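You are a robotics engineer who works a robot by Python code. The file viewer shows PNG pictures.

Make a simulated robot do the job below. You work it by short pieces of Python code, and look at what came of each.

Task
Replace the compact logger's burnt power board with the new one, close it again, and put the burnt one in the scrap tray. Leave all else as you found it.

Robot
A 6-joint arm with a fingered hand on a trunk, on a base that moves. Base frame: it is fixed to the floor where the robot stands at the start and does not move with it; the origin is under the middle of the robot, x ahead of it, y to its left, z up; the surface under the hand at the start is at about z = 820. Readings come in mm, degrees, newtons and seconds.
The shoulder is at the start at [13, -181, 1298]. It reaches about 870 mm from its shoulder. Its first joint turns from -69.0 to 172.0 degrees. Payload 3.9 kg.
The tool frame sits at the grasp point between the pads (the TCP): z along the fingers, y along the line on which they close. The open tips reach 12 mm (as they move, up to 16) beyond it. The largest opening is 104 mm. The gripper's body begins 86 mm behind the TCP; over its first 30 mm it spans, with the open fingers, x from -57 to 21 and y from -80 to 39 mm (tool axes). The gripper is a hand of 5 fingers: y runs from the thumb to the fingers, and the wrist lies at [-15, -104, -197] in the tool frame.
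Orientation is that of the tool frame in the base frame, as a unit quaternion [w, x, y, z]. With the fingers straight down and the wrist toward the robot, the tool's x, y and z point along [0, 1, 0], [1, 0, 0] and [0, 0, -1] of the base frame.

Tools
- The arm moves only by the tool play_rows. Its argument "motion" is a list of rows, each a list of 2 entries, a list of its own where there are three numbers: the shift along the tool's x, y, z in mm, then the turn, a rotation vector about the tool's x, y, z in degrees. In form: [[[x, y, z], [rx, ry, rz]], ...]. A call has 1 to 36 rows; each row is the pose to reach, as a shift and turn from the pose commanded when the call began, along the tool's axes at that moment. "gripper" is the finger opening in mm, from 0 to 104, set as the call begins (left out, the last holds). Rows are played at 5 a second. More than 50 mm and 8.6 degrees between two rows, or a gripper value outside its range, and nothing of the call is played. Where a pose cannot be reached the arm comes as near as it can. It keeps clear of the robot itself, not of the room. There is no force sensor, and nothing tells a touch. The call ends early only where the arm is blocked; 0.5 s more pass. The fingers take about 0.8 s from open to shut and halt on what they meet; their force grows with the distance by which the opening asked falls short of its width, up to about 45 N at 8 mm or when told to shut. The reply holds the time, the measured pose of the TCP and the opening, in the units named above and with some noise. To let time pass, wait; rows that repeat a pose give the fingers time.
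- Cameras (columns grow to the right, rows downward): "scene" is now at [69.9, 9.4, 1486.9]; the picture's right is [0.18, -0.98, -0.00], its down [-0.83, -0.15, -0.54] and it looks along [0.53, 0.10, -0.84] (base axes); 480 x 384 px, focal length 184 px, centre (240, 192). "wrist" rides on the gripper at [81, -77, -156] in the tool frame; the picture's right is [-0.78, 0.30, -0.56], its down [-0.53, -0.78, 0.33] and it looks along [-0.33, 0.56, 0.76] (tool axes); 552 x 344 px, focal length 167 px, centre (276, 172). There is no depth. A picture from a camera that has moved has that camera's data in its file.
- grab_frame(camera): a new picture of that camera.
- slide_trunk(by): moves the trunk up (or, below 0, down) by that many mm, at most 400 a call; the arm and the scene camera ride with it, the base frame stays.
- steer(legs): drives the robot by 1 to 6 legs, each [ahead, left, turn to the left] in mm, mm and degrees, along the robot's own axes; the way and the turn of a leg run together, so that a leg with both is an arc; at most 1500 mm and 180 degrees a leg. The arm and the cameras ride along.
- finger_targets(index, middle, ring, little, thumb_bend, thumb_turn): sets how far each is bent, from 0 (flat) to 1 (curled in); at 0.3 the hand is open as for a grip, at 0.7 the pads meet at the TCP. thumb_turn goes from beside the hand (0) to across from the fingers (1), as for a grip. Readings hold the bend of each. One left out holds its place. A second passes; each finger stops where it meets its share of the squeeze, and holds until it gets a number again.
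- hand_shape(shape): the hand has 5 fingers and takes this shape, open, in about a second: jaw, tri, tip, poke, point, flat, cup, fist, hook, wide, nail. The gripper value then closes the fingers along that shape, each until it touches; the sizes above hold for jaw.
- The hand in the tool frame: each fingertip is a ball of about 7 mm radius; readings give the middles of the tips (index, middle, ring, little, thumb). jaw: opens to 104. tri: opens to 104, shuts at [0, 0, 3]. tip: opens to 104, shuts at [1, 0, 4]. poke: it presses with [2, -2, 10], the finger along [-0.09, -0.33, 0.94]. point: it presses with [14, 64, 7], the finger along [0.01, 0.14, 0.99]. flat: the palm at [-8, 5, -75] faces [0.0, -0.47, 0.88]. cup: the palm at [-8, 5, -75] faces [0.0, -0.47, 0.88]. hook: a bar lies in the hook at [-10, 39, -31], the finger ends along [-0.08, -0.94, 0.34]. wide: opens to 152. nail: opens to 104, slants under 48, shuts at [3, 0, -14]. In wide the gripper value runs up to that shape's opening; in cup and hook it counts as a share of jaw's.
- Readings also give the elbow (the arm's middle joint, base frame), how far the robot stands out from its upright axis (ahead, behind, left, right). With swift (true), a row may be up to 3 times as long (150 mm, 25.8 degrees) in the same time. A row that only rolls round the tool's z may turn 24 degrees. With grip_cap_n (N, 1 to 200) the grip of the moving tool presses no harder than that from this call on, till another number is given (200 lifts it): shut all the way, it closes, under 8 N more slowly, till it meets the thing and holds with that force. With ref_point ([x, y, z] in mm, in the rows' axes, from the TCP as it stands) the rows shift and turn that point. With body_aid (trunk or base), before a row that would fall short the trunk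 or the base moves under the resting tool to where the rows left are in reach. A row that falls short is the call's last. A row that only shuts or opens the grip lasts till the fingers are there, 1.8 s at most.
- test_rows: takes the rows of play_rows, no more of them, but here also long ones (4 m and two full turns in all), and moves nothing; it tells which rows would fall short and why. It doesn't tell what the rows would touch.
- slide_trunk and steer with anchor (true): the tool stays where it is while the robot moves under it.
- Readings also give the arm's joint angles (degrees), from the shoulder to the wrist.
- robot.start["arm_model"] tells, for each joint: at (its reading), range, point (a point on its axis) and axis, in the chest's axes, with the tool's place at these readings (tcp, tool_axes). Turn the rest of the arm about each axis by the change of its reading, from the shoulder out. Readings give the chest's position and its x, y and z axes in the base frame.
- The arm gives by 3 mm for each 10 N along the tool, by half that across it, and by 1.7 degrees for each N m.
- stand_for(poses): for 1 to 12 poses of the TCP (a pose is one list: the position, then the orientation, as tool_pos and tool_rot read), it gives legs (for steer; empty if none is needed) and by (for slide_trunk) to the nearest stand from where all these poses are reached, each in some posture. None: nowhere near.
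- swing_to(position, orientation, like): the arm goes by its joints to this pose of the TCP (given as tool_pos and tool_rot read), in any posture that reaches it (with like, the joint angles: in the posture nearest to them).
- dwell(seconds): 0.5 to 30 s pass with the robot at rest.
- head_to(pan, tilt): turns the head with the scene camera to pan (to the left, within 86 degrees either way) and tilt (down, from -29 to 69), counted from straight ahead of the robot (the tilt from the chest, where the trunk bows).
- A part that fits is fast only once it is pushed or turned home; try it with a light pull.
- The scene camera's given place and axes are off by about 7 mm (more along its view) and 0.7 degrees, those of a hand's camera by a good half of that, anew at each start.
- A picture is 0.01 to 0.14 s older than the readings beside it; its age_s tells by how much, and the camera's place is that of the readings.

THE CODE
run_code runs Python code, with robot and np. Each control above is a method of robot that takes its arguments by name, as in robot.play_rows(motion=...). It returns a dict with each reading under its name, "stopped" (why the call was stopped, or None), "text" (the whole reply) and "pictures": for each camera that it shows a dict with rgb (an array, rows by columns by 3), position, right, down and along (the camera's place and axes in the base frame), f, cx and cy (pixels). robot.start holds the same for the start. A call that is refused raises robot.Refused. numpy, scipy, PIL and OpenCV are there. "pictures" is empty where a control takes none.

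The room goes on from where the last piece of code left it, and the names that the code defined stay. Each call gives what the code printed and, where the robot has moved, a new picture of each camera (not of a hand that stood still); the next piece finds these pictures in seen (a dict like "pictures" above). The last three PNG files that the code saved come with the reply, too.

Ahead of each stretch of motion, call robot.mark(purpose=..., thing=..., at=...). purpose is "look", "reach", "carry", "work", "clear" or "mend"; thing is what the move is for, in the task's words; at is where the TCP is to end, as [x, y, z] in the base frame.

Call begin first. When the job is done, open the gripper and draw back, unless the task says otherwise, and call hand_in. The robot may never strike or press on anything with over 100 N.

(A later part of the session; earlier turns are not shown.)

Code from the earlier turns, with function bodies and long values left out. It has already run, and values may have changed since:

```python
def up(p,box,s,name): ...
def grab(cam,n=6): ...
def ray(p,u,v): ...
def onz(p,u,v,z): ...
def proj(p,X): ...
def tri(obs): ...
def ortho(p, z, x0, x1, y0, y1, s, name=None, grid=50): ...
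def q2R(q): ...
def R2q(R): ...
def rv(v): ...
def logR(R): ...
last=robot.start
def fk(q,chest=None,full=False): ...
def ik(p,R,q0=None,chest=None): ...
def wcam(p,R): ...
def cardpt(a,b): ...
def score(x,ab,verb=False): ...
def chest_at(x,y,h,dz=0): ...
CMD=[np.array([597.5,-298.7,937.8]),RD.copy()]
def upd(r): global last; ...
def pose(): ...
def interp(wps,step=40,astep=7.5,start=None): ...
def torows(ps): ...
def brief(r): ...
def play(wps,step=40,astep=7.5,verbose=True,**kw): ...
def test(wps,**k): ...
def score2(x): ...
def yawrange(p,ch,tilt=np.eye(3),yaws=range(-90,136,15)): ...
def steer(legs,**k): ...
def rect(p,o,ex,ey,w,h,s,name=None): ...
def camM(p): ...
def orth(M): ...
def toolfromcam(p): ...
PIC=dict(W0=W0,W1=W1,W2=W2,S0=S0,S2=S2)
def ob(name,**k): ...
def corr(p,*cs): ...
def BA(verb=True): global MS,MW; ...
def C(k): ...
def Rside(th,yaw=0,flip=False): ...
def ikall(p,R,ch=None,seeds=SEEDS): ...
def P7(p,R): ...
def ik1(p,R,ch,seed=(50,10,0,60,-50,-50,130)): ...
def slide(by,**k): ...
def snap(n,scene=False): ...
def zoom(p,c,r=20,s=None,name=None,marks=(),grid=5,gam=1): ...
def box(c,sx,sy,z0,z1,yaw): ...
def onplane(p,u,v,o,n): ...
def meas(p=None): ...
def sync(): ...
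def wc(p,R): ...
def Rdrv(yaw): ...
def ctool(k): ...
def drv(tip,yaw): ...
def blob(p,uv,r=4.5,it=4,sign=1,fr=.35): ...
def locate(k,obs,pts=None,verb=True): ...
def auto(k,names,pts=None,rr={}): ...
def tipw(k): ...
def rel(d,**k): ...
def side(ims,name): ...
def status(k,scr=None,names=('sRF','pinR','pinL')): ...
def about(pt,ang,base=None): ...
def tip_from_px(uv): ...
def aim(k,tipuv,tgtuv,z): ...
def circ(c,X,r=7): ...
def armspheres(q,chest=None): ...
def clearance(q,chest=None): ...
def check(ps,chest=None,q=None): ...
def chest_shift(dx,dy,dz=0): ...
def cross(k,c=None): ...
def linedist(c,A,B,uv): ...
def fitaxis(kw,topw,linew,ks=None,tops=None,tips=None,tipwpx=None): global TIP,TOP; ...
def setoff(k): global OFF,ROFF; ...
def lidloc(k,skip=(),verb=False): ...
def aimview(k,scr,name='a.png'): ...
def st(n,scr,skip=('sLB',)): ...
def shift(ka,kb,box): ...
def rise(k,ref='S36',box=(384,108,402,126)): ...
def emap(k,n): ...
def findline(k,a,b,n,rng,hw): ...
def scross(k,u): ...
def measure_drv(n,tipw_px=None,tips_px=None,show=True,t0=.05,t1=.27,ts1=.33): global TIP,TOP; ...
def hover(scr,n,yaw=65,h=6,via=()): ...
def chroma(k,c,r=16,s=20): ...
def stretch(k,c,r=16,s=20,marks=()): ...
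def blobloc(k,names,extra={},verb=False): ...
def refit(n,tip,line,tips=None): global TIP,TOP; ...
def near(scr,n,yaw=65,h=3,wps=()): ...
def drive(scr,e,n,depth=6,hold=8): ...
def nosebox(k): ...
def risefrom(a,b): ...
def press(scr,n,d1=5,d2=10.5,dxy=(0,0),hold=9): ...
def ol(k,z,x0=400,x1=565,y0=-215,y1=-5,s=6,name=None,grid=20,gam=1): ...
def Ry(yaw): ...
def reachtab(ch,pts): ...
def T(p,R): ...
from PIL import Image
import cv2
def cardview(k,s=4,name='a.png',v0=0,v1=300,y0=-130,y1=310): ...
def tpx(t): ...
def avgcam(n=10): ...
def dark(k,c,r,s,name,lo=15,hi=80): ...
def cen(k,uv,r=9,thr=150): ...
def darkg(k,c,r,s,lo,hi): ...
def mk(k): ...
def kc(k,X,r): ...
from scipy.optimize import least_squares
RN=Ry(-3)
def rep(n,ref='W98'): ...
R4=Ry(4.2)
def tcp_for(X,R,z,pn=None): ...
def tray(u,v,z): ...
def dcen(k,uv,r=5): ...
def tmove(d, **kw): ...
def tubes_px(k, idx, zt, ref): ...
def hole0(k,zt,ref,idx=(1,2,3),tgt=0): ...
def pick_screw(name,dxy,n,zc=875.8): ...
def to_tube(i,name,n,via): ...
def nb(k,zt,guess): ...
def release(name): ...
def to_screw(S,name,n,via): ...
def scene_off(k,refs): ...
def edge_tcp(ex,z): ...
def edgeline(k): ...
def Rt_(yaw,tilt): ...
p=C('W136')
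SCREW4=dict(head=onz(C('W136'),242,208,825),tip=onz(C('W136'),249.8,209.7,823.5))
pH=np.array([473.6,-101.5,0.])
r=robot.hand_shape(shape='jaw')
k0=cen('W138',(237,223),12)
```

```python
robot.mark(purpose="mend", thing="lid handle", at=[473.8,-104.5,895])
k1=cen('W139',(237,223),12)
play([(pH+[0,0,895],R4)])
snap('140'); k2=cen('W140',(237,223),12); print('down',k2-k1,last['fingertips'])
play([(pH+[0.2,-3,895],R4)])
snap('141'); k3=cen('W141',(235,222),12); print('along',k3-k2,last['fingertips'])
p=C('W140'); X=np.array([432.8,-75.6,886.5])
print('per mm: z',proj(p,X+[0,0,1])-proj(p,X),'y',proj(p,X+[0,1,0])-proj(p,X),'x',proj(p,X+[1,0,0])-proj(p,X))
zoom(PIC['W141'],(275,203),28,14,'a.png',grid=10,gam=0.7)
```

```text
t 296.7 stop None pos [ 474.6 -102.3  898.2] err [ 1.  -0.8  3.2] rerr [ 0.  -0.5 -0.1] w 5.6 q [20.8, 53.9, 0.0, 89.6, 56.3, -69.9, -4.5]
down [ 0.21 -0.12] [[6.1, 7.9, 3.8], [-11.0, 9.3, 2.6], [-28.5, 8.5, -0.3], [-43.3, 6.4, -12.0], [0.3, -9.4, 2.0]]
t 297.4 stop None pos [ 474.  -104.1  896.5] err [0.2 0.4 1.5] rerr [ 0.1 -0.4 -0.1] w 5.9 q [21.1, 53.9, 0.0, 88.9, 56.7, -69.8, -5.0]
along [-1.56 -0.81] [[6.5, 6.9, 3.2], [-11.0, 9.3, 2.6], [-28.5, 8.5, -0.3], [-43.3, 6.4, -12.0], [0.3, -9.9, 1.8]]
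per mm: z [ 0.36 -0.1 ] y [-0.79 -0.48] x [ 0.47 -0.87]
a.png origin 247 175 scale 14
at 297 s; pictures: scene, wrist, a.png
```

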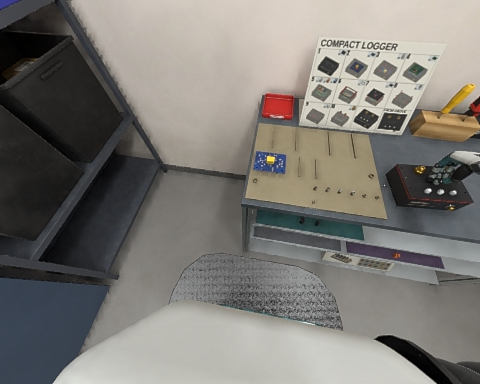

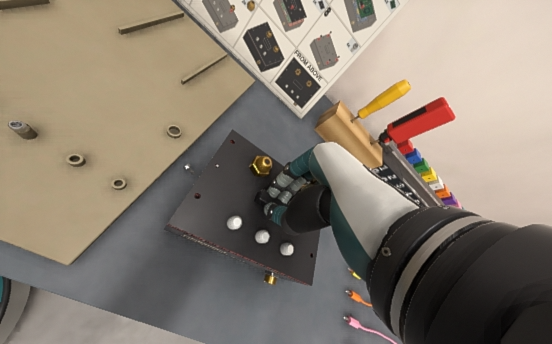

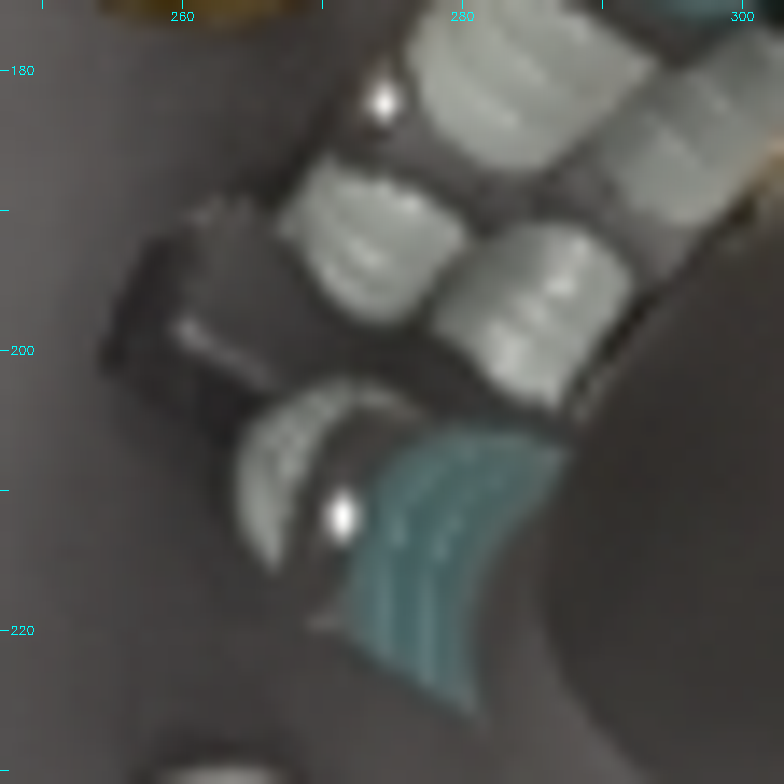

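```python
robot.mark(purpose="work", thing="lid", at=[473.4,-103,900])
pH=np.array([473.2,-103.,0.])
play([(pH+[0,0,893.3],R4)]*2,gripper=16)
play([(pH+[0,0,893.0],R4)]*3,gripper=0,grip_cap_n=35)
print(last['fingertips'])
snap('142'); k0=cen('W142',(237,223),12)
play([(pH+[0,0,895.5],R4)])
print(last['fingertips'])
snap('143',True)
print('knob',cen('W143',(237,223),12)-k0)
zoom(PIC['W143'],(250,210),90,5,'a.png',grid=20,gam=0.8)
```

```text
t 298.3 stop None pos [ 474.  -102.5  895. ] err [0.8 0.5 1.7] rerr [ 0.  -0.3 -0.1] w 15.1 q [20.9, 53.6, 0.0, 89.0, 56.3, -69.8, -4.9]
t 299.5 stop None pos [ 472.5 -102.9  895.9] err [-0.7  0.1  2.9] rerr [-0.1 -0.5  0.1] w 3.8 q [20.6, 54.0, 0.0, 89.3, 56.6, -69.4, -4.8]
[[6.3, 7.6, 3.2], [-11.3, 9.5, 2.8], [-26.5, 8.3, 0.1], [-43.1, 6.5, -11.8], [0.1, -7.6, 1.8]]
t 300.2 stop None pos [ 473.  -103.3  898.5] err [-0.2 -0.3  3. ] rerr [ 0.  -0.6  0.1] w 2.0 q [20.6, 54.3, 0.0, 89.5, 56.9, -69.5, -4.7]
[[5.9, 8.1, 3.9], [-8.7, 9.5, 3.9], [-27.9, 9.6, 0.7], [-42.4, 5.0, -12.2], [0.1, -7.6, 1.8]]
knob [-0.67 -0.43]
a.png origin 160 120 scale 5
at 300 s; pictures: scene, wrist, a.png
```

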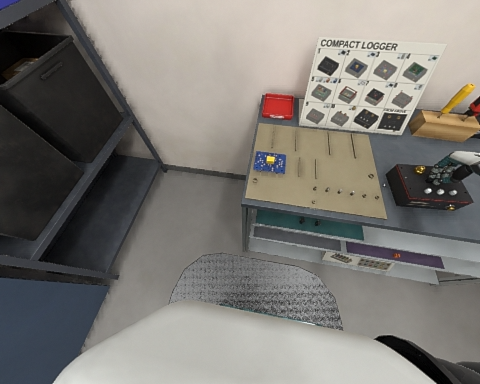

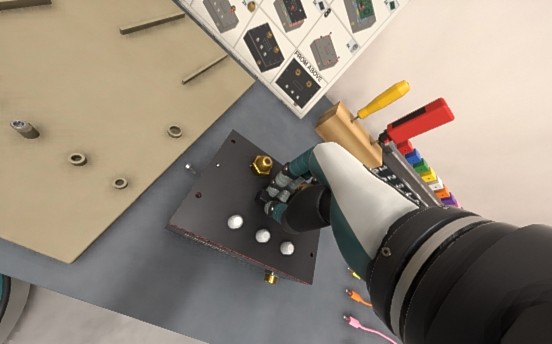

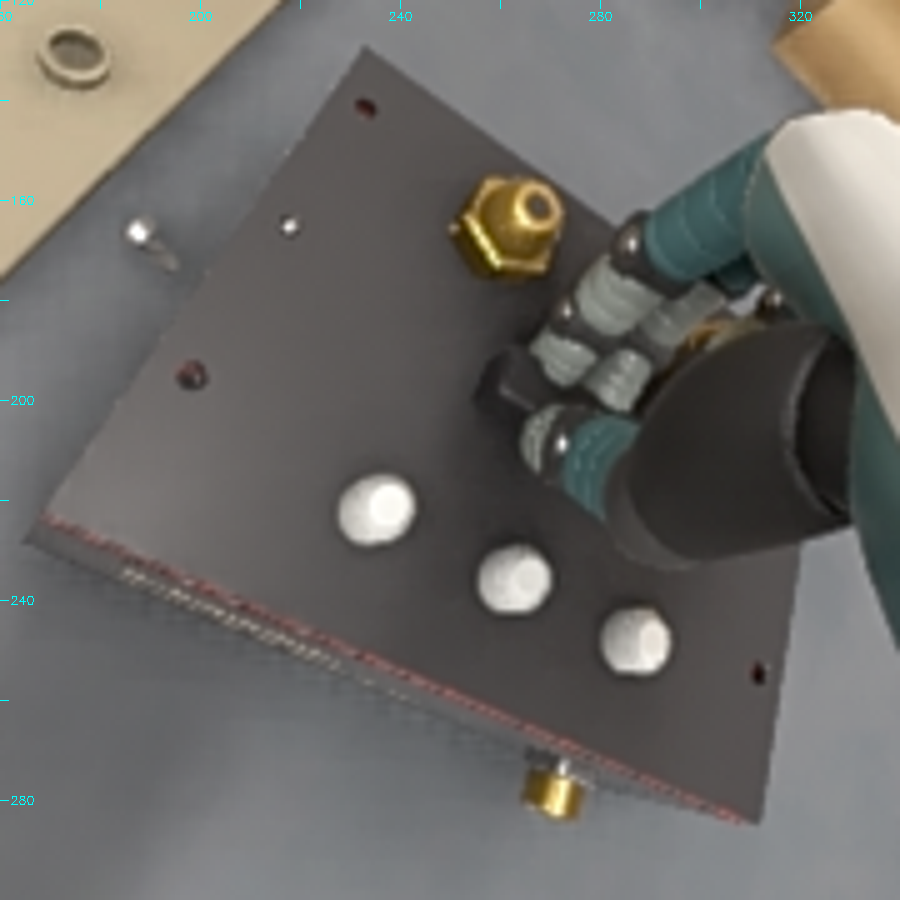

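```python
def track(ka,kb,uv,r=7):
    A=PIC[ka]['rgb'].astype('f4').mean(2); B=PIC[kb]['rgb'].astype('f4').mean(2)
    A=cv2.GaussianBlur(A,(0,0),0.7); B=cv2.GaussianBlur(B,(0,0),0.7)
    p0=np.array([[uv]],'f4')-0.5
    a8=np.clip(A*1.0,0,255).astype('u1'); b8=np.clip(B*A.mean()/B.mean(),0,255).astype('u1')
    p1,st,er=cv2.calcOpticalFlowPyrLK(a8,b8,p0,None,winSize=(2*r+1,2*r+1),maxLevel=1,criteria=(3,50,0.001))
    return (p1-p0)[0,0]
F=dict(ring=(509.1,43.2,831),r1=(421,80,833),r0=(421,39,833),screw=(476.9,1,825),jack=(410,-163,848),cardBR=(748.9,-118,824),
       hLB=(517.4,-24.6,882),hLF=(438,-30.7,882),hRF=(450.2,-192.2,882),gL=(508.6,-71.2,903),kL=(432.8,-75.6,886.5),kM=(435.3,-111.6,886.5),kR=(437.2,-147.8,886.5),cLB=(534,-14.8,881),cRF=(417.7,-205,881))
def relmove(ka,kb):
    p=C(ka); D={}
    for n,X in F.items():
        X=np.array(X,float); uv=proj(p,X); D[n]=(X,uv,track(ka,kb,uv))
    def fit(names):
        def f(x):
            return np.concatenate([proj(p,np.array([475,-110,890.])+rv(x[3:])@(D[n][0]-[475,-110,890.])+x[:3])-D[n][1]-D[n][2] for n in names]+[x[3:]*0.3])
        s=least_squares(f,np.zeros(6)); return s.x,np.abs(s.fun).max()
    st=['ring','r1','r0','screw','jack','cardBR']; ld=[n for n in F if n not in st]
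    print(ka,kb,'static',*[np.round(v,2) for v in fit(st)],'lid',*[np.round(v,2) for v in fit(ld)])
relmove('W142','W143'); relmove('W138','W139'); relmove('W137','W138'); relmove('W98','W99'); relmove('W88','W90')
```

```text
W142 W143 static [ 0.11  0.62 -1.25  0.08  0.13 -0.04] 0.11 lid [ 0.31  0.63 -1.34 -0.11 -0.17  0.04] 0.27
W138 W139 static [-0.46  0.11 -3.84 -0.16  0.   -0.04] 0.19 lid [-0.17 -0.22 -4.13 -0.15  0.09 -0.17] 0.35
W137 W138 static [ 0.21 -0.22 -0.56  0.18  0.02 -0.04] 0.23 lid [ 0.01  0.25 -0.02  0.07 -0.13  0.05] 0.26
W98 W99 static [ 0.24 -0.15 -0.79 -0.11 -0.07 -0.1 ] 0.23 lid [ 0.08 -0.08 -0.31  0.03  0.1  -0.04] 0.23
W88 W90 static [-0.95  2.   -3.52 -1.17  0.14 -0.23] 4.15 lid [-0.25 -0.19 -3.22  0.07  0.3  -0.14] 0.35
at 300 s; pictures: none, as the robot has not moved
```

```python
play([(pH+[0,0,897.5],R4),(pH+[0,0,899.5],R4)])
print(last['fingertips'])
snap('144',True)
relmove('W143','W144')
zoom(PIC['W144'],(250,210),90,5,'a.png',grid=20,gam=0.8)
```

```text
t 300.7 stop None pos [ 473.3 -104.1  899.3] err [ 0.1 -1.1 -0.2] rerr [-0.1 -0.5  0.1] w 2.0 q [20.6, 54.5, 0.0, 89.7, 57.0, -69.7, -4.5]
[[5.9, 8.1, 3.9], [-8.7, 9.5, 3.9], [-27.9, 9.6, 0.7], [-42.4, 5.0, -12.2], [1.1, -7.6, 2.0]]
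W143 W144 static [-0.12 -0.17 -2.34  0.1   0.01 -0.06] 0.22 lid [ 0.05 -0.02 -2.06  0.19  0.28  0.01] 0.18
a.png origin 160 120 scale 5
at 301 s; pictures: scene, wrist, a.png
```

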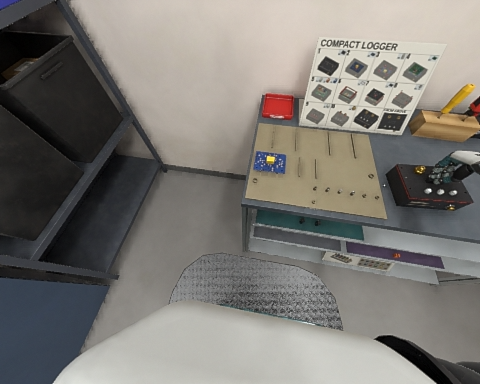

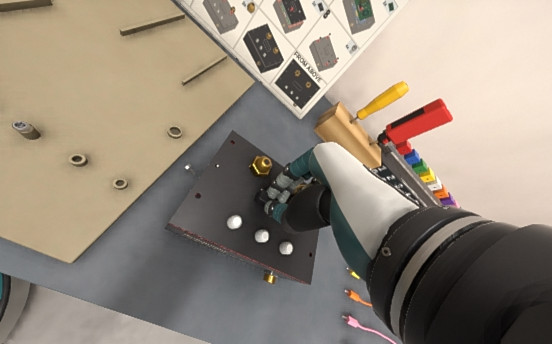

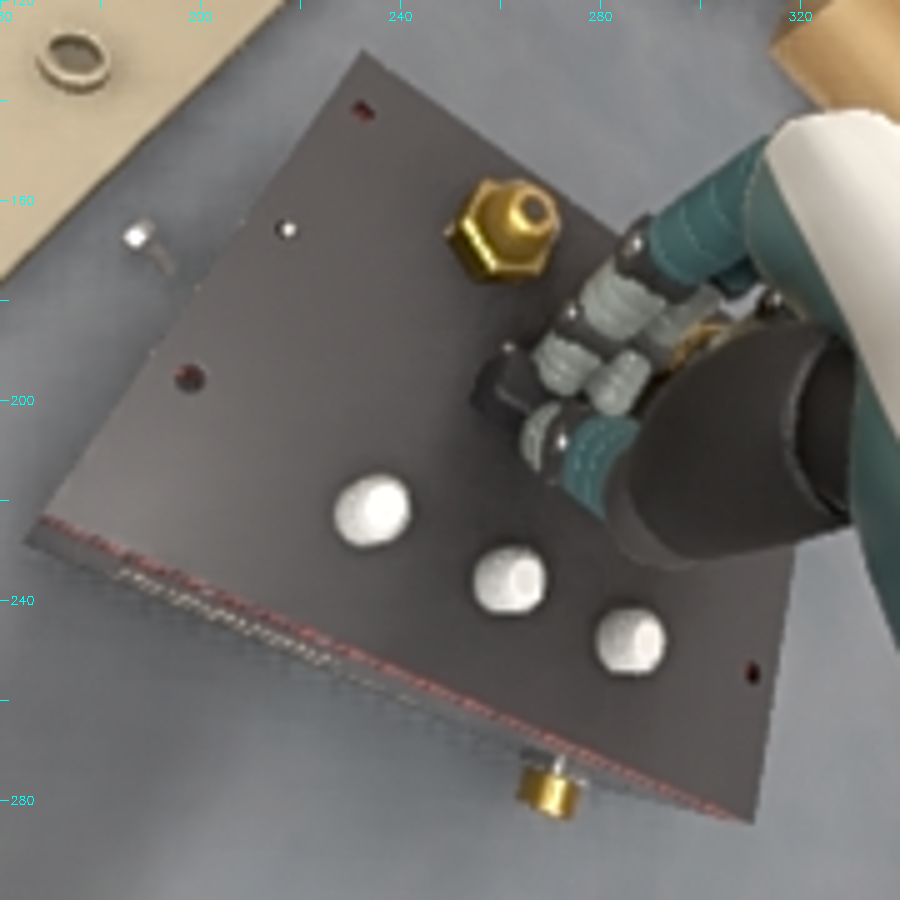

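```python
robot.mark(purpose="mend", thing="lid handle", at=[473.8,-101,876])
play([(pH+[0,0,900],R4),(pH+[0,0,910],R4),(pH+[0,1,925],RN)],gripper=26)
CMD[1]=rv([0,-0.35,0])@CMD[1]
r=robot.hand_shape(shape='nail'); upd(r)
pH=np.array([473.6,-101.5,0.])
play([(pH+[0,0,z],RN) for z in (924,922,918,912,904,896,887,880,876,875)],gripper=24,grip_cap_n=25)
print(last['fingertips'])
snap('145')
play([(pH+[0,0,875],RN)]*3,gripper=0,grip_cap_n=25)
print(last['fingertips'])
snap('146'); relmove('W145','W146')
zoom(PIC['W146'],(275,205),40,11,'a.png',grid=10,gam=0.8)
```

```text
t 302.4 stop None pos [ 474.1 -101.3  924.8] err [ 0.9  0.7 -0.2] rerr [ 0.2 -0.2  0.1] w 27.9 q [21.2, 55.2, 0.0, 93.6, 52.2, -72.8, 6.2]
t 305.6 stop None pos [ 474.2 -101.6  875.3] err [ 0.6 -0.1  0.3] rerr [0.1 0.2 0.2] w 22.8 q [19.4, 50.6, 0.0, 89.6, 48.6, -69.1, 2.8]
[[2.3, 18.8, -13.9], [-8.0, -4.1, -46.9], [-24.9, -6.9, -55.4], [-36.3, -8.2, -61.3], [3.3, -19.4, -15.4]]
t 306.7 stop None pos [ 473.6 -102.2  876.8] err [ 0.  -0.7  1.8] rerr [0.2 0.2 0.2] w 10.6 q [19.3, 50.7, 0.0, 89.6, 48.8, -68.9, 2.8]
[[4.0, 9.4, -13.1], [-8.5, -3.8, -49.2], [-24.9, -7.6, -57.2], [-35.6, -7.8, -64.0], [3.3, -15.6, -15.9]]
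W145 W146 static [-0.8   1.22  0.28 -0.1  -0.04  0.02] 0.11 lid [-0.86  0.87 -0.33 -0.26  0.09 -0.03] 1.13
a.png origin 235 165 scale 11
at 307 s; pictures: scene, wrist, a.png
```

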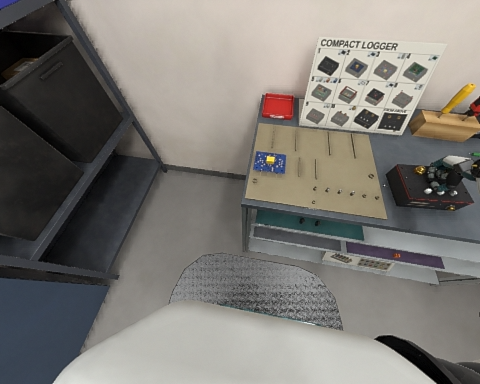

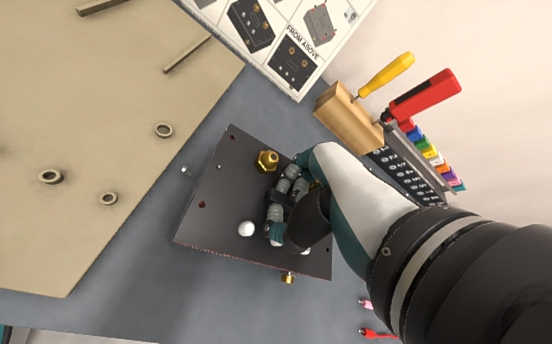

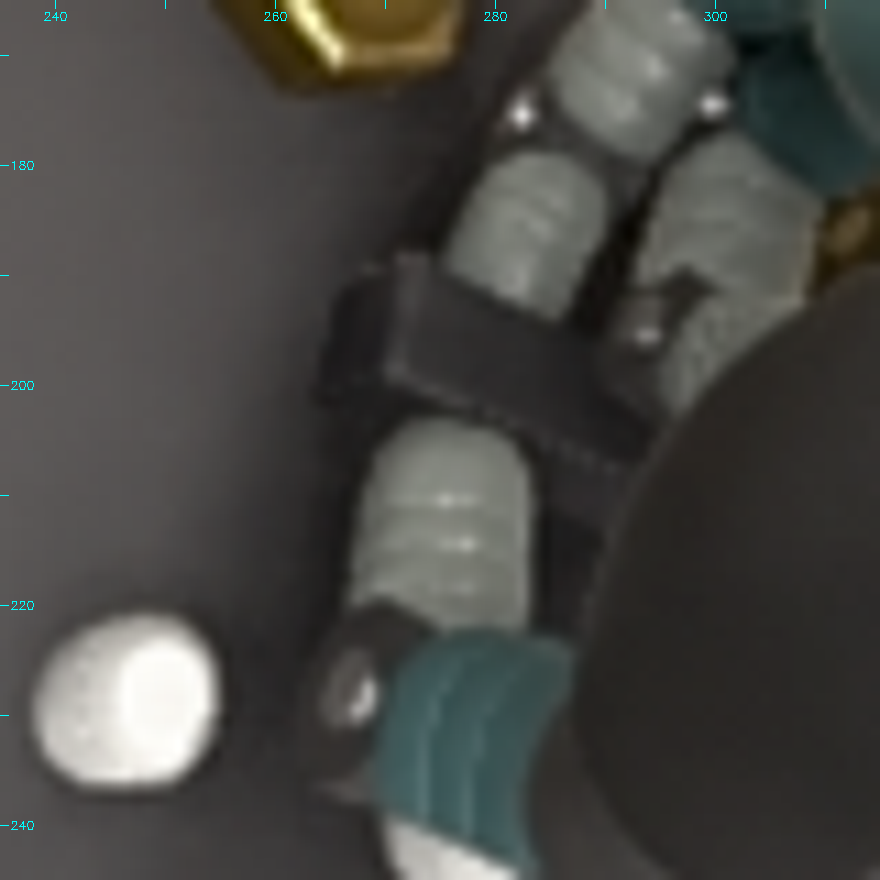

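```python
def relmove(ka,kb,st=('ring','r1','r0','screw','jack','cardBR'),ld=('hLB','hLF','hRF','gL','kL','cLB','cRF')):
    p=C(ka); D={}
    for n in list(st)+list(ld):
        X=np.array(F[n],float); uv=proj(p,X); D[n]=(X,uv,track(ka,kb,uv))
    def fit(names):
        def f(x):
            return np.concatenate([proj(p,np.array([475,-110,890.])+rv(x[3:])@(D[n][0]-[475,-110,890.])+x[:3])-D[n][1]-D[n][2] for n in names]+[x[3:]*0.3])
        s=least_squares(f,np.zeros(6),loss='soft_l1',f_scale=0.3); return s.x,np.abs(s.fun).max()
    a,b=fit(st),fit(ld)
    print(ka,kb,'static',*[np.round(v,2) for v in a],'lid',*[np.round(v,2) for v in b])
    return a[0],b[0]
robot.mark(purpose="work", thing="lid", at=[473.6,-101.5,884])
for i,z in enumerate((877.5,879.5,881.5,883.5)):
    play([(pH+[0,0,z],RN)]); n=str(147+i); snap(n); print(last['fingertips'][0],last['fingertips'][4])
    a,b=relmove('W146','W'+n)
    if b[2]<-1.8 or a[2]-b[2]<-1.5: break
zoom(PIC['W'+n],(260,210),90,5,'a.png',grid=20,gam=0.8)
```

```text
t 307.5 stop None pos [474.9 -99.9 883. ] err [1.3 1.6 5.5] rerr [-0.2 -0.3  0.2] w 4.9 q [19.2, 51.2, 0.0, 90.3, 48.9, -68.8, 3.3]
[3.7, 6.1, -15.0] [1.9, -12.3, -15.8]
W146 W147 static [ 0.19 -2.66 -6.75  0.22  0.65 -0.16] 0.19 lid [-0.27 -2.7  -6.21  0.23  0.45 -0.23] 0.46
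a.png origin 170 120 scale 5
at 307 s; pictures: scene, wrist, a.png
```

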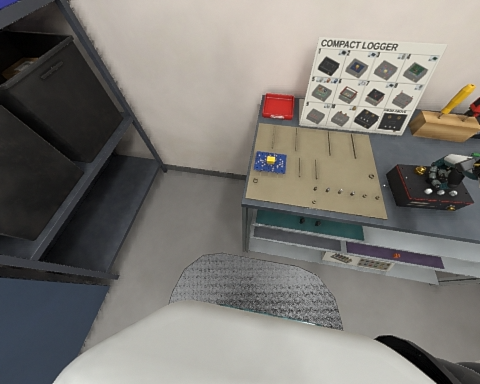

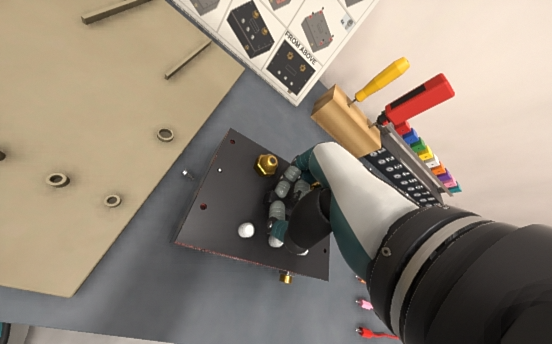

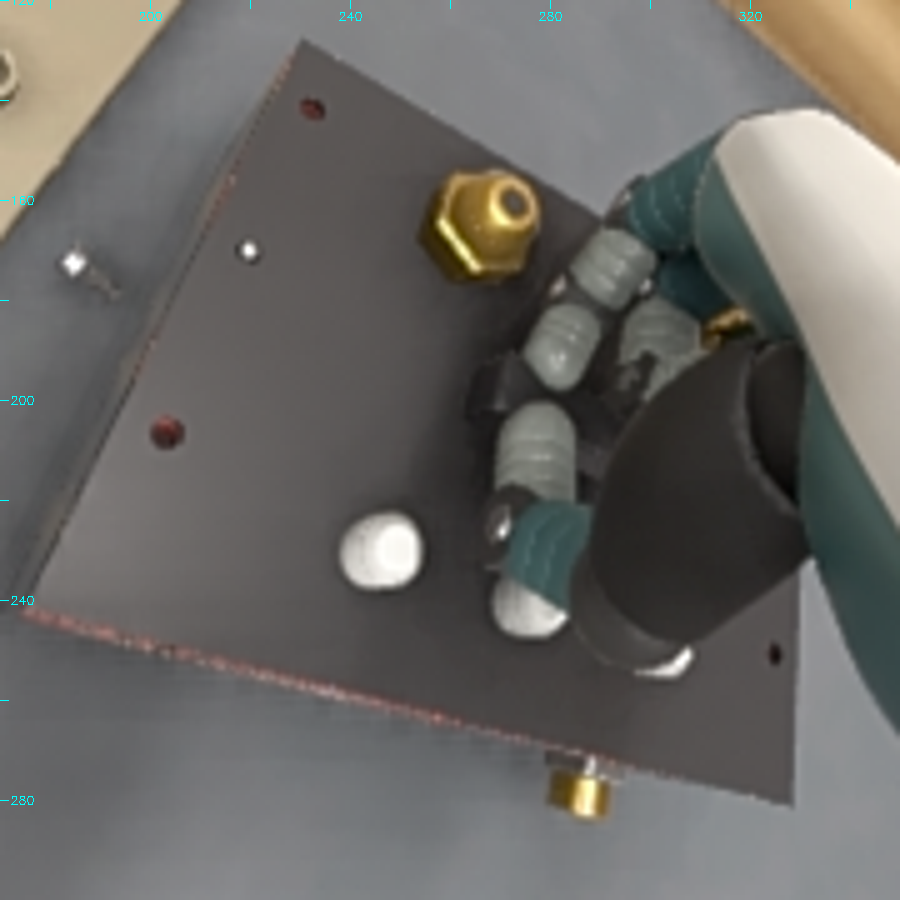

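```python
RL=Ry(4.2-90); HC=np.array([474.7,-109.3,0])
pL_=HC-RL@np.array([1.0,0,0])
print(check([(pL_+[0,0,894],RL)]))
robot.mark(purpose="mend", thing="lid handle", at=(pL_+[0,0,894]).round(1).tolist())
play([(pH+[0,0,884],RN),(pH+[0,0,905],Ry(-10)),(pL_+[0,0,928],Ry(-50))],gripper=30)
r=robot.hand_shape(shape='tip'); upd(r)
play([(pL_+[0,0,925],Ry(-72)),(pL_+[0,0,918],RL),(pL_+[0,0,909],RL)],gripper=62)
print(last['fingertips'])
snap('150')
zoom(PIC['W150'],(270,205),50,9,'a.png',grid=10,gam=0.7,marks=[tpx(last['fingertips'][0]),tpx(last['fingertips'][4])])
```

```text
(0.0, 15.4, [38, 26, 74, -14, -100, 69], (61, 'logger', 13))
t 309.5 stop None pos [ 473.9 -109.8  927.6] err [ 0.2 -0.4 -0.4] rerr [ 0.3  0.1 -0. ] w 31.0 q [29.2, 38.2, 0.0, 92.1, 10.7, -92.2, 44.2]
t 312.1 stop None pos [ 474.2 -110.7  908.1] err [ 0.5 -1.3 -0.9] rerr [ 0.1  0.5 -0.1] w 60.2 q [39.2, 26.2, 0.0, 76.0, -14.6, -102.4, 67.4]
[[0.2, 37.5, 4.1], [-8.1, -4.3, -46.8], [-24.8, -6.9, -55.0], [-36.3, -7.8, -60.5], [0.4, -37.8, 3.9]]
a.png origin 220 155 scale 9
at 312 s; pictures: scene, wrist, a.png
```

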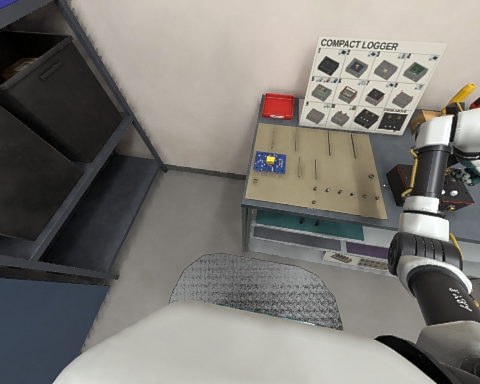

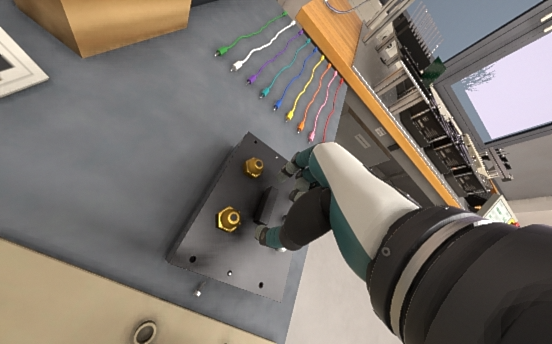

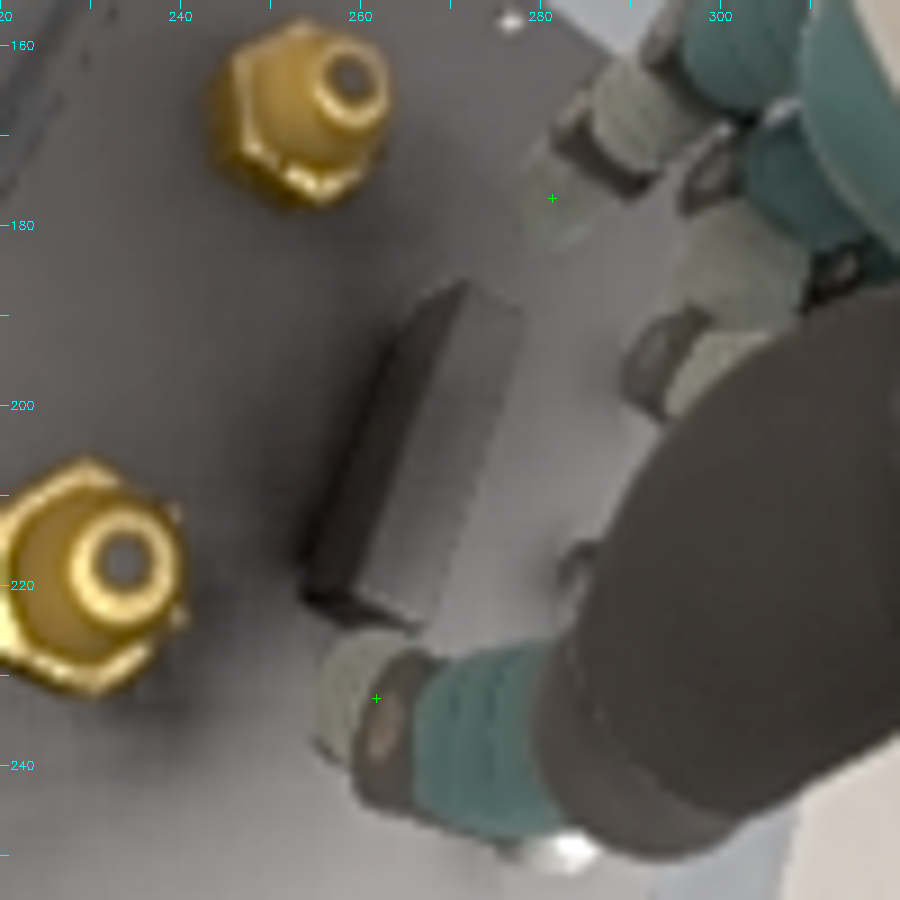

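```python
cs=np.array([tray(*uv,11) for uv in ((272,186),(278.3,190),(259.2,220.8),(267,224.5))]); print(cs,cs.mean(0))
c=cs.mean(0)
pL2=CMD[0]+RL@np.array([c[0]-0.5,c[1],0]); pL2[2]=0; print(pL2)
play([(pL2+[0,0,z],RL) for z in (901,896,893.3)])
snap('151'); print(last['fingertips'])
robot.mark(purpose="work", thing="lid", at=(pL2+[0,0,898]).round(1).tolist())
play([(pL2+[0,0,893.5],RL)]*3,gripper=0,grip_cap_n=30)
snap('152'); print(last['fingertips'])
zoom(PIC['W152'],(270,205),50,9,'a.png',grid=10,gam=0.7,marks=[tpx(last['fingertips'][0]),tpx(last['fingertips'][4])])
```

```text
[[  5.28  22.19  11.  ]
 [ -5.26  22.26  11.  ]
 [  4.99 -25.59  11.  ]
 [ -5.97 -25.09  11.  ]] [-0.24 -1.56 11.  ]
[ 472.85 -107.87    0.  ]
t 313.1 stop None pos [ 474.7 -108.8  893.9] err [ 1.8 -0.9  0.6] rerr [-0.   0.3  0. ] w 60.7 q [38.0, 25.7, 0.0, 75.2, -14.8, -100.6, 68.5]
[[0.2, 37.5, 4.1], [-8.1, -4.3, -46.8], [-24.8, -6.9, -55.0], [-36.3, -7.8, -60.5], [-0.2, -38.8, 2.9]]
t 314.3 stop None pos [ 474.  -108.5  895.3] err [ 1.1 -0.6  1.8] rerr [-0.   0.3  0. ] w 41.4 q [38.1, 25.8, 0.0, 75.2, -14.8, -100.7, 68.5]
[[0.9, 25.4, 3.4], [-8.0, -3.9, -49.9], [-24.6, -7.0, -57.6], [-36.2, -8.0, -64.1], [0.0, -26.6, 3.3]]
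a.png origin 220 155 scale 9
at 314 s; pictures: scene, wrist, a.png
```

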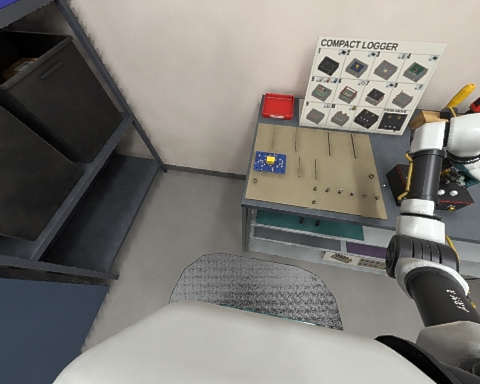

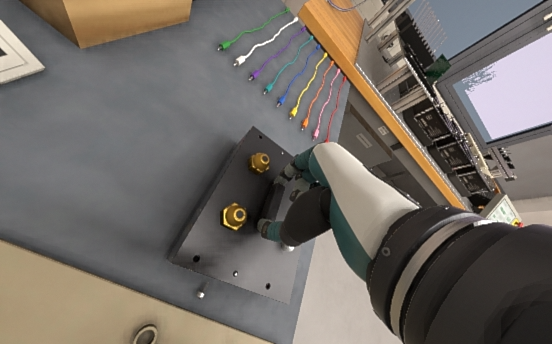

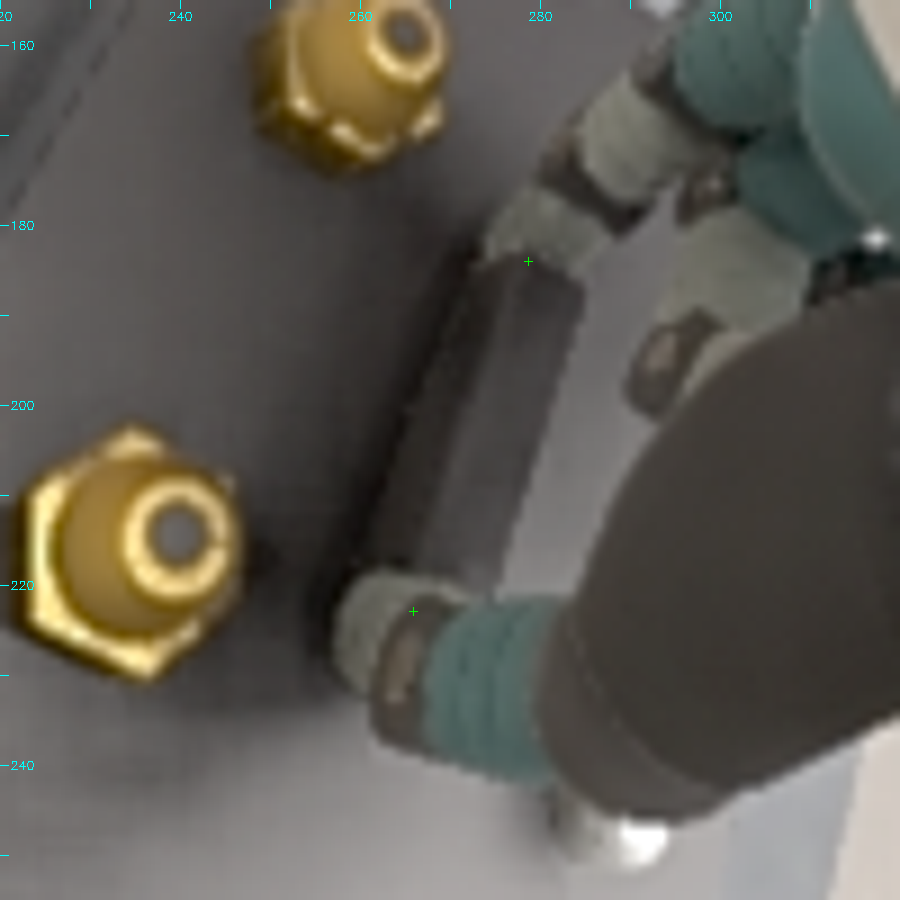

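```python
p=C('W152')
for n,uv in dict(pl1=(217,50),pl2=(231,68),pl3=(248,80),pl4=(263,95),pl5=(277,106),blk=(85,58),card2=(47,77)).items():
    F[n]=tuple(onz(p,*uv,824))
F['gR']=(514,-142.9,903); F['hRB']=(529.6,-186.15,882)
ST=('screw','pl1','pl2','pl3','pl4','blk','card2'); LD=('hLB','hLF','gL','gR','hRB','cLB')
for i,z in enumerate((896,898.5)):
    play([(pL2+[0,0,z],RL)]); n=str(153+i); snap(n); print(last['fingertips'][0],last['fingertips'][4])
    a,b=relmove('W152','W'+n,ST,LD)
    if b[2]<-2.5: break
zoom(PIC['W'+n],(245,215),95,5,'a.png',grid=20,gam=0.8)
```

```text
t 315.0 stop None pos [ 474.6 -108.9  895.2] err [ 1.7 -1.  -0.8] rerr [0.1 0.5 0. ] w 34.7 q [38.2, 25.7, 0.0, 75.2, -14.7, -100.8, 68.4]
[0.0, 25.8, 2.5] [-0.1, -25.3, 3.0]
W152 W153 static [-2.34 -0.37 -2.39 -0.33 -0.81  0.08] 0.29 lid [-0.64 -0.87  0.03 -0.08 -0.27  0.09] 0.24
t 315.7 stop None pos [ 474.1 -107.1  897.6] err [ 1.2  0.8 -0.9] rerr [0.1 0.5 0. ] w 33.7 q [38.4, 25.8, 0.0, 75.5, -14.7, -101.3, 68.1]
[-1.0, 26.8, 4.2] [-0.1, -25.3, 3.0]
W152 W154 static [-1.01 -1.19 -4.77 -0.27 -0.61  0.07] 0.57 lid [-0.26 -1.44 -2.98  0.   -0.4  -0.02] 0.84
a.png origin 150 120 scale 5
at 316 s; pictures: scene, wrist, a.png
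```

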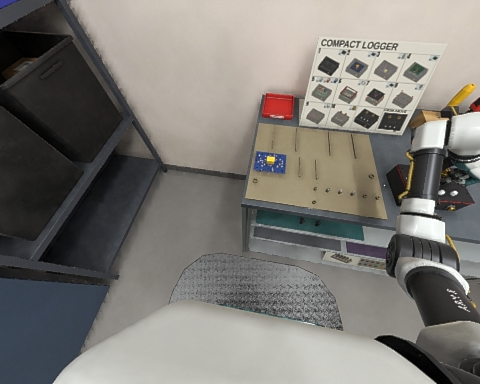

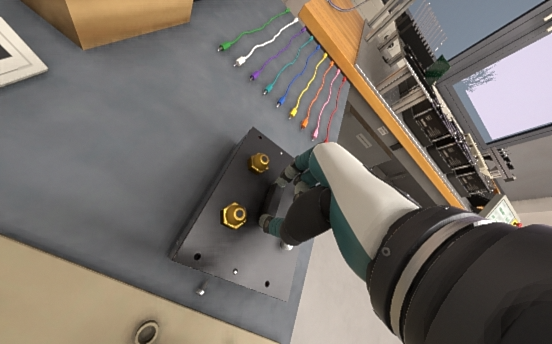

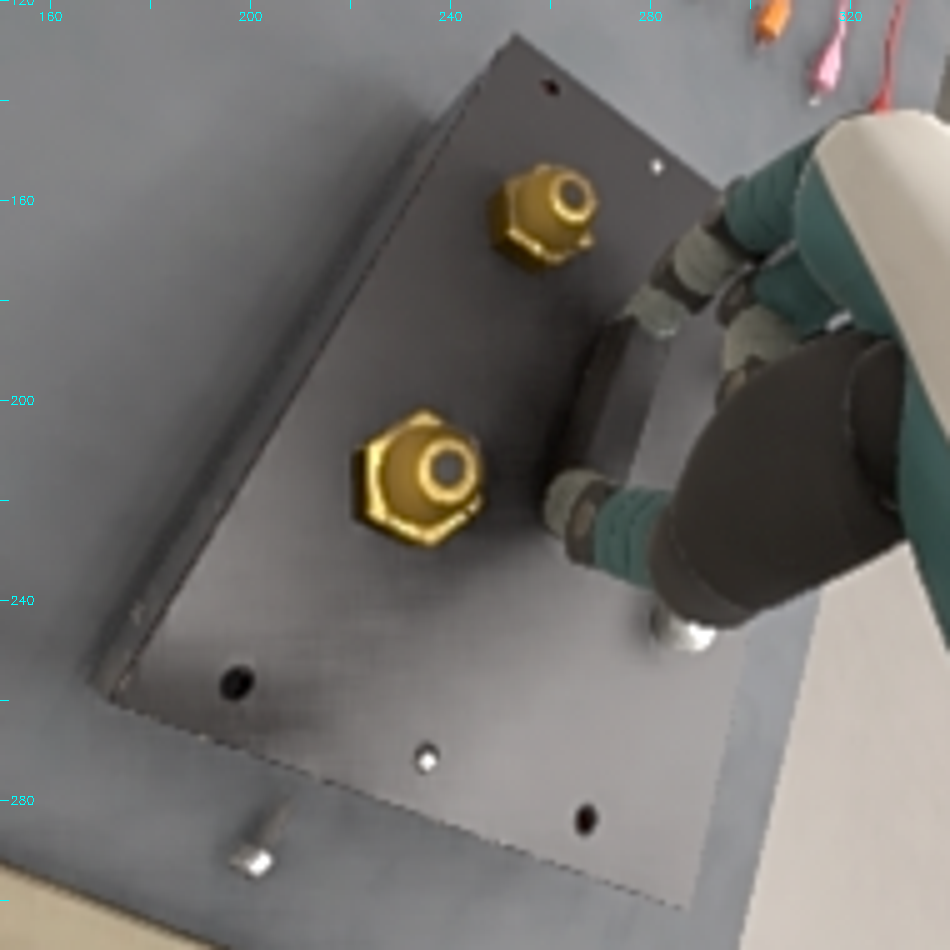

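```python
def crop(k,c,r,s,gam=0.7):
    im=PIC[k]['rgb']; u,v=int(c[0]),int(c[1])
    o=np.array(Image.fromarray(im[v-r:v+r,u-r:u+r]).resize((2*r*s,2*r*s),Image.BICUBIC)).astype('f4')/255
    return (o**gam*255).astype('u1')
rows=[np.hstack([crop(k,c,r,s) for k in ('W151','W152','W153','W154')]) for c,r,s in (((235,272),8,22),((180,250),16,11),((282,153),8,22))]
Image.fromarray(np.vstack(rows)).save('a.png')
for ka,kb in (('W152','W153'),('W152','W154')):
    for nm,uv in dict(pin=(235.3,273),hLB=(196.5,258.5),hLF=(268.5,286.5),screw=(202,293),foot=(168,260),gl=(240,214)).items():
        print(ka,kb,nm,np.round(track(ka,kb,uv,5),2))
```

```text
W152 W153 pin [ 0.84 -0.59]
W152 W153 hLB [ 1.5  -0.67]
W152 W153 hLF [ 0.79 -0.92]
W152 W153 screw [ 1.04 -1.04]
W152 W153 foot [ 1.53 -0.43]
W152 W153 gl [ 1.11 -0.37]
W152 W154 pin [-0.67 -2.19]
W152 W154 hLB [ 0.87 -1.84]
W152 W154 hLF [-0.82 -2.37]
W152 W154 screw [ 0.12 -2.6 ]
W152 W154 foot [ 0.46 -1.99]
W152 W154 gl [-0.16 -0.76]
at 316 s; pictures: a.png
```

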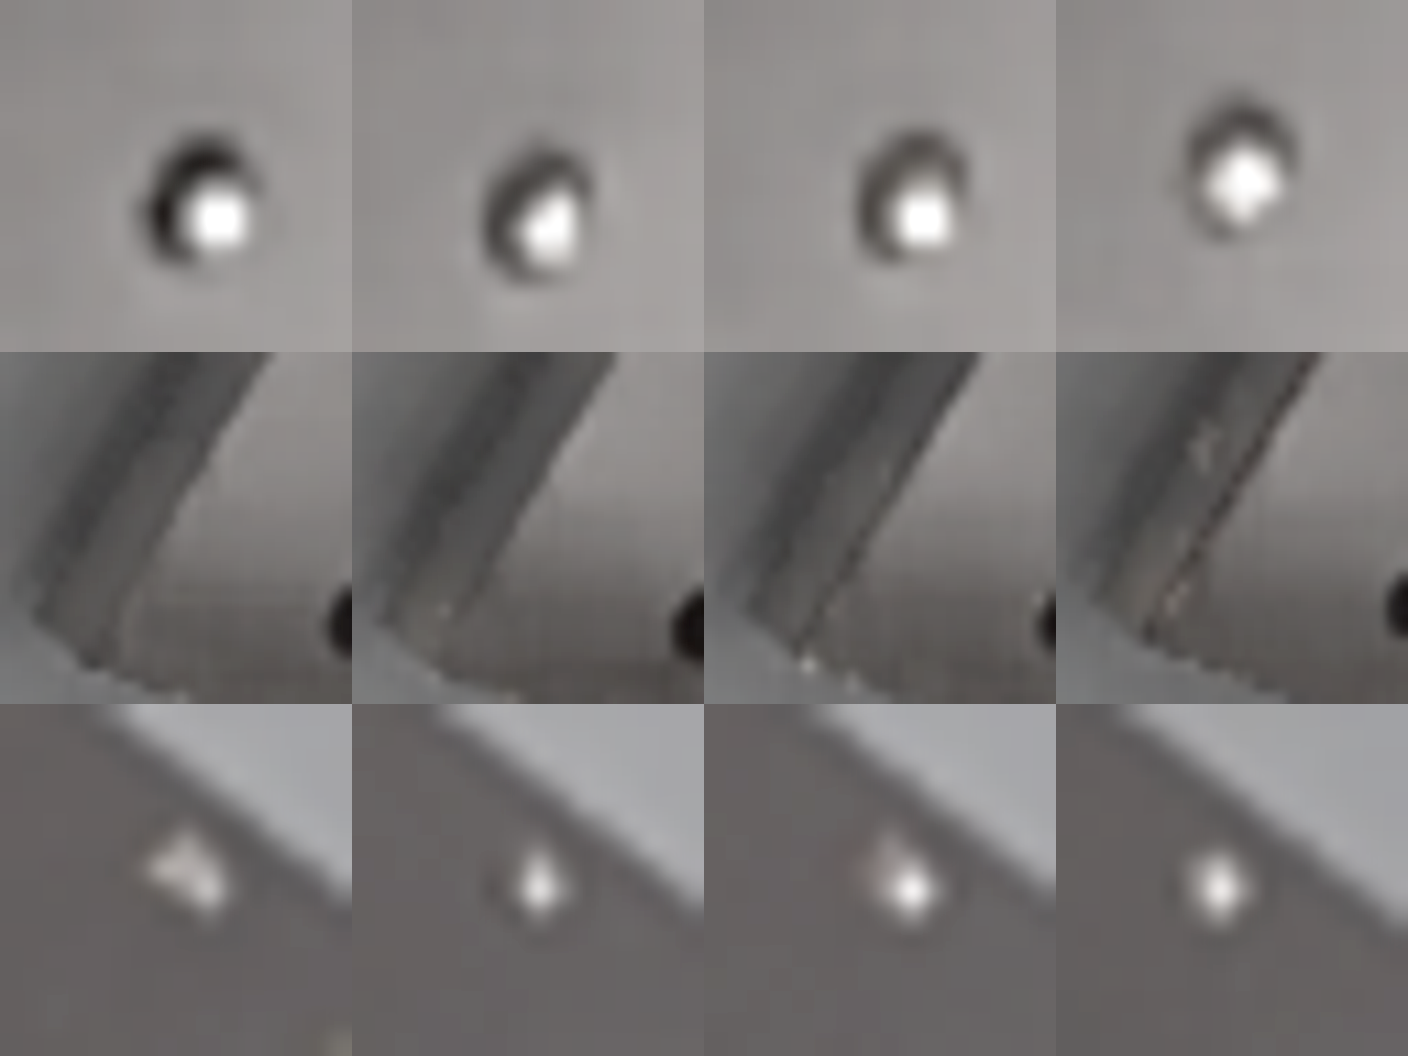

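```python
res=[]
for i,z in enumerate((895.5,892.5)):
    play([(pL2+[0,0,z],RL)]); n=str(155+i); snap(n); print(last['fingertips'][0],last['fingertips'][4])
    a,b=relmove('W154','W'+n,ST,LD)
    print(np.round(track('W154','W'+n,(258,162),6),2),np.round(track('W154','W'+n,(267,284),5),2))
p=C('W154'); 
for X in ((514,-142.9,903),(438,-30.7,882)):
    X=np.array(X,float); print(proj(p,X+[0,0,1])-proj(p,X))
```

```text
t 316.1 stop None pos [ 474.1 -107.1  897.4] err [1.2 0.8 1.9] rerr [-0.1  0.3  0.2] w 33.7 q [38.3, 25.8, 0.0, 75.4, -14.7, -101.1, 68.2]
[-0.9, 27.2, 3.2] [-0.1, -25.3, 3.0]
W154 W155 static [-0.27  0.23 -0.02 -0.04  0.    0.02] 0.35 lid [-0.12  0.08  0.11 -0.04  0.17 -0.03] 0.22
[-0.1  -0.05] [0.12 0.18]
t 316.7 stop None pos [ 474.5 -107.7  894.6] err [1.6 0.2 2.1] rerr [-0.1  0.2  0.2] w 34.0 q [38.2, 25.7, 0.0, 75.0, -14.6, -100.5, 68.5]
[-1.4, 26.4, 3.0] [-0.1, -25.3, 3.0]
W154 W156 static [-0.29  0.41  3.    0.03  0.24  0.03] 1.6 lid [-0.34  0.27  2.9   0.01  0.26  0.01] 0.17
[ 0.94 -0.74] [1.69 1.06]
[ 0.41 -0.32]
[0.48 0.17]
at 317 s; pictures: scene, wrist
```

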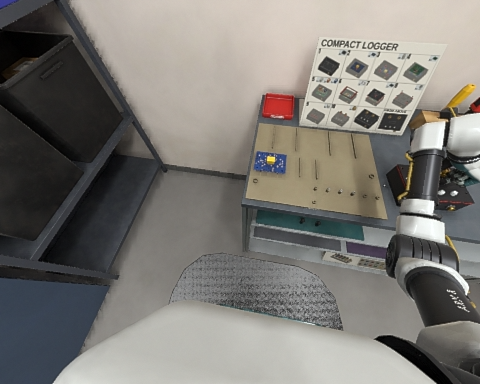

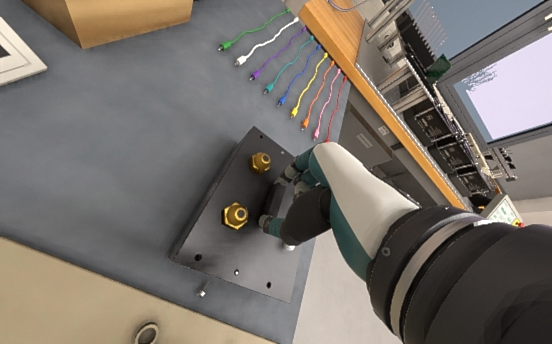

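```python
play([(pL2+[0,0,897.3],RL)]*2,gripper=56)
print(last['fingertips'][0],last['fingertips'][4])
for g in (48,44,40):
    play([(pL2+[0,0,897.3],RL)]*2,gripper=g,grip_cap_n=200)
    print(g,last['fingertips'][0],last['fingertips'][4])
snap('157')
zoom(PIC['W157'],(270,205),40,11,'a.png',grid=10,gam=0.7,marks=[tpx(last['fingertips'][0]),tpx(last['fingertips'][4])])
```

```text
t 317.5 stop None pos [ 473.2 -109.9  895.6] err [ 0.3 -2.  -1.7] rerr [0.1 0.3 0. ] w 56.2 q [38.3, 25.8, 0.0, 75.2, -14.7, -100.9, 68.3]
[0.0, 37.4, 4.6] [0.2, -37.3, 3.3]
t 318.8 stop None pos [ 474.6 -108.8  897. ] err [ 1.7 -0.9 -0.3] rerr [0.1 0.3 0. ] w 40.0 q [38.4, 25.8, 0.0, 75.1, -14.7, -100.9, 68.3]
48 [-0.6, 27.0, 3.5] [-0.5, -29.2, 2.7]
t 319.6 stop None pos [ 473.8 -110.3  895.7] err [ 0.9 -2.4 -1.6] rerr [0.1 0.3 0. ] w 42.6 q [38.3, 25.8, 0.0, 75.2, -14.7, -100.9, 68.3]
44 [-1.0, 29.1, 3.8] [0.0, -29.4, 2.6]
t 321.1 stop None pos [ 474.8 -109.1  897.2] err [ 1.9 -1.2 -0.1] rerr [0.1 0.3 0. ] w 41.9 q [38.4, 25.8, 0.0, 75.2, -14.7, -100.9, 68.3]
40 [0.0, 26.8, 2.6] [-0.2, -28.4, 3.4]
a.png origin 230 165 scale 11
at 321 s; pictures: scene, wrist, a.png
```

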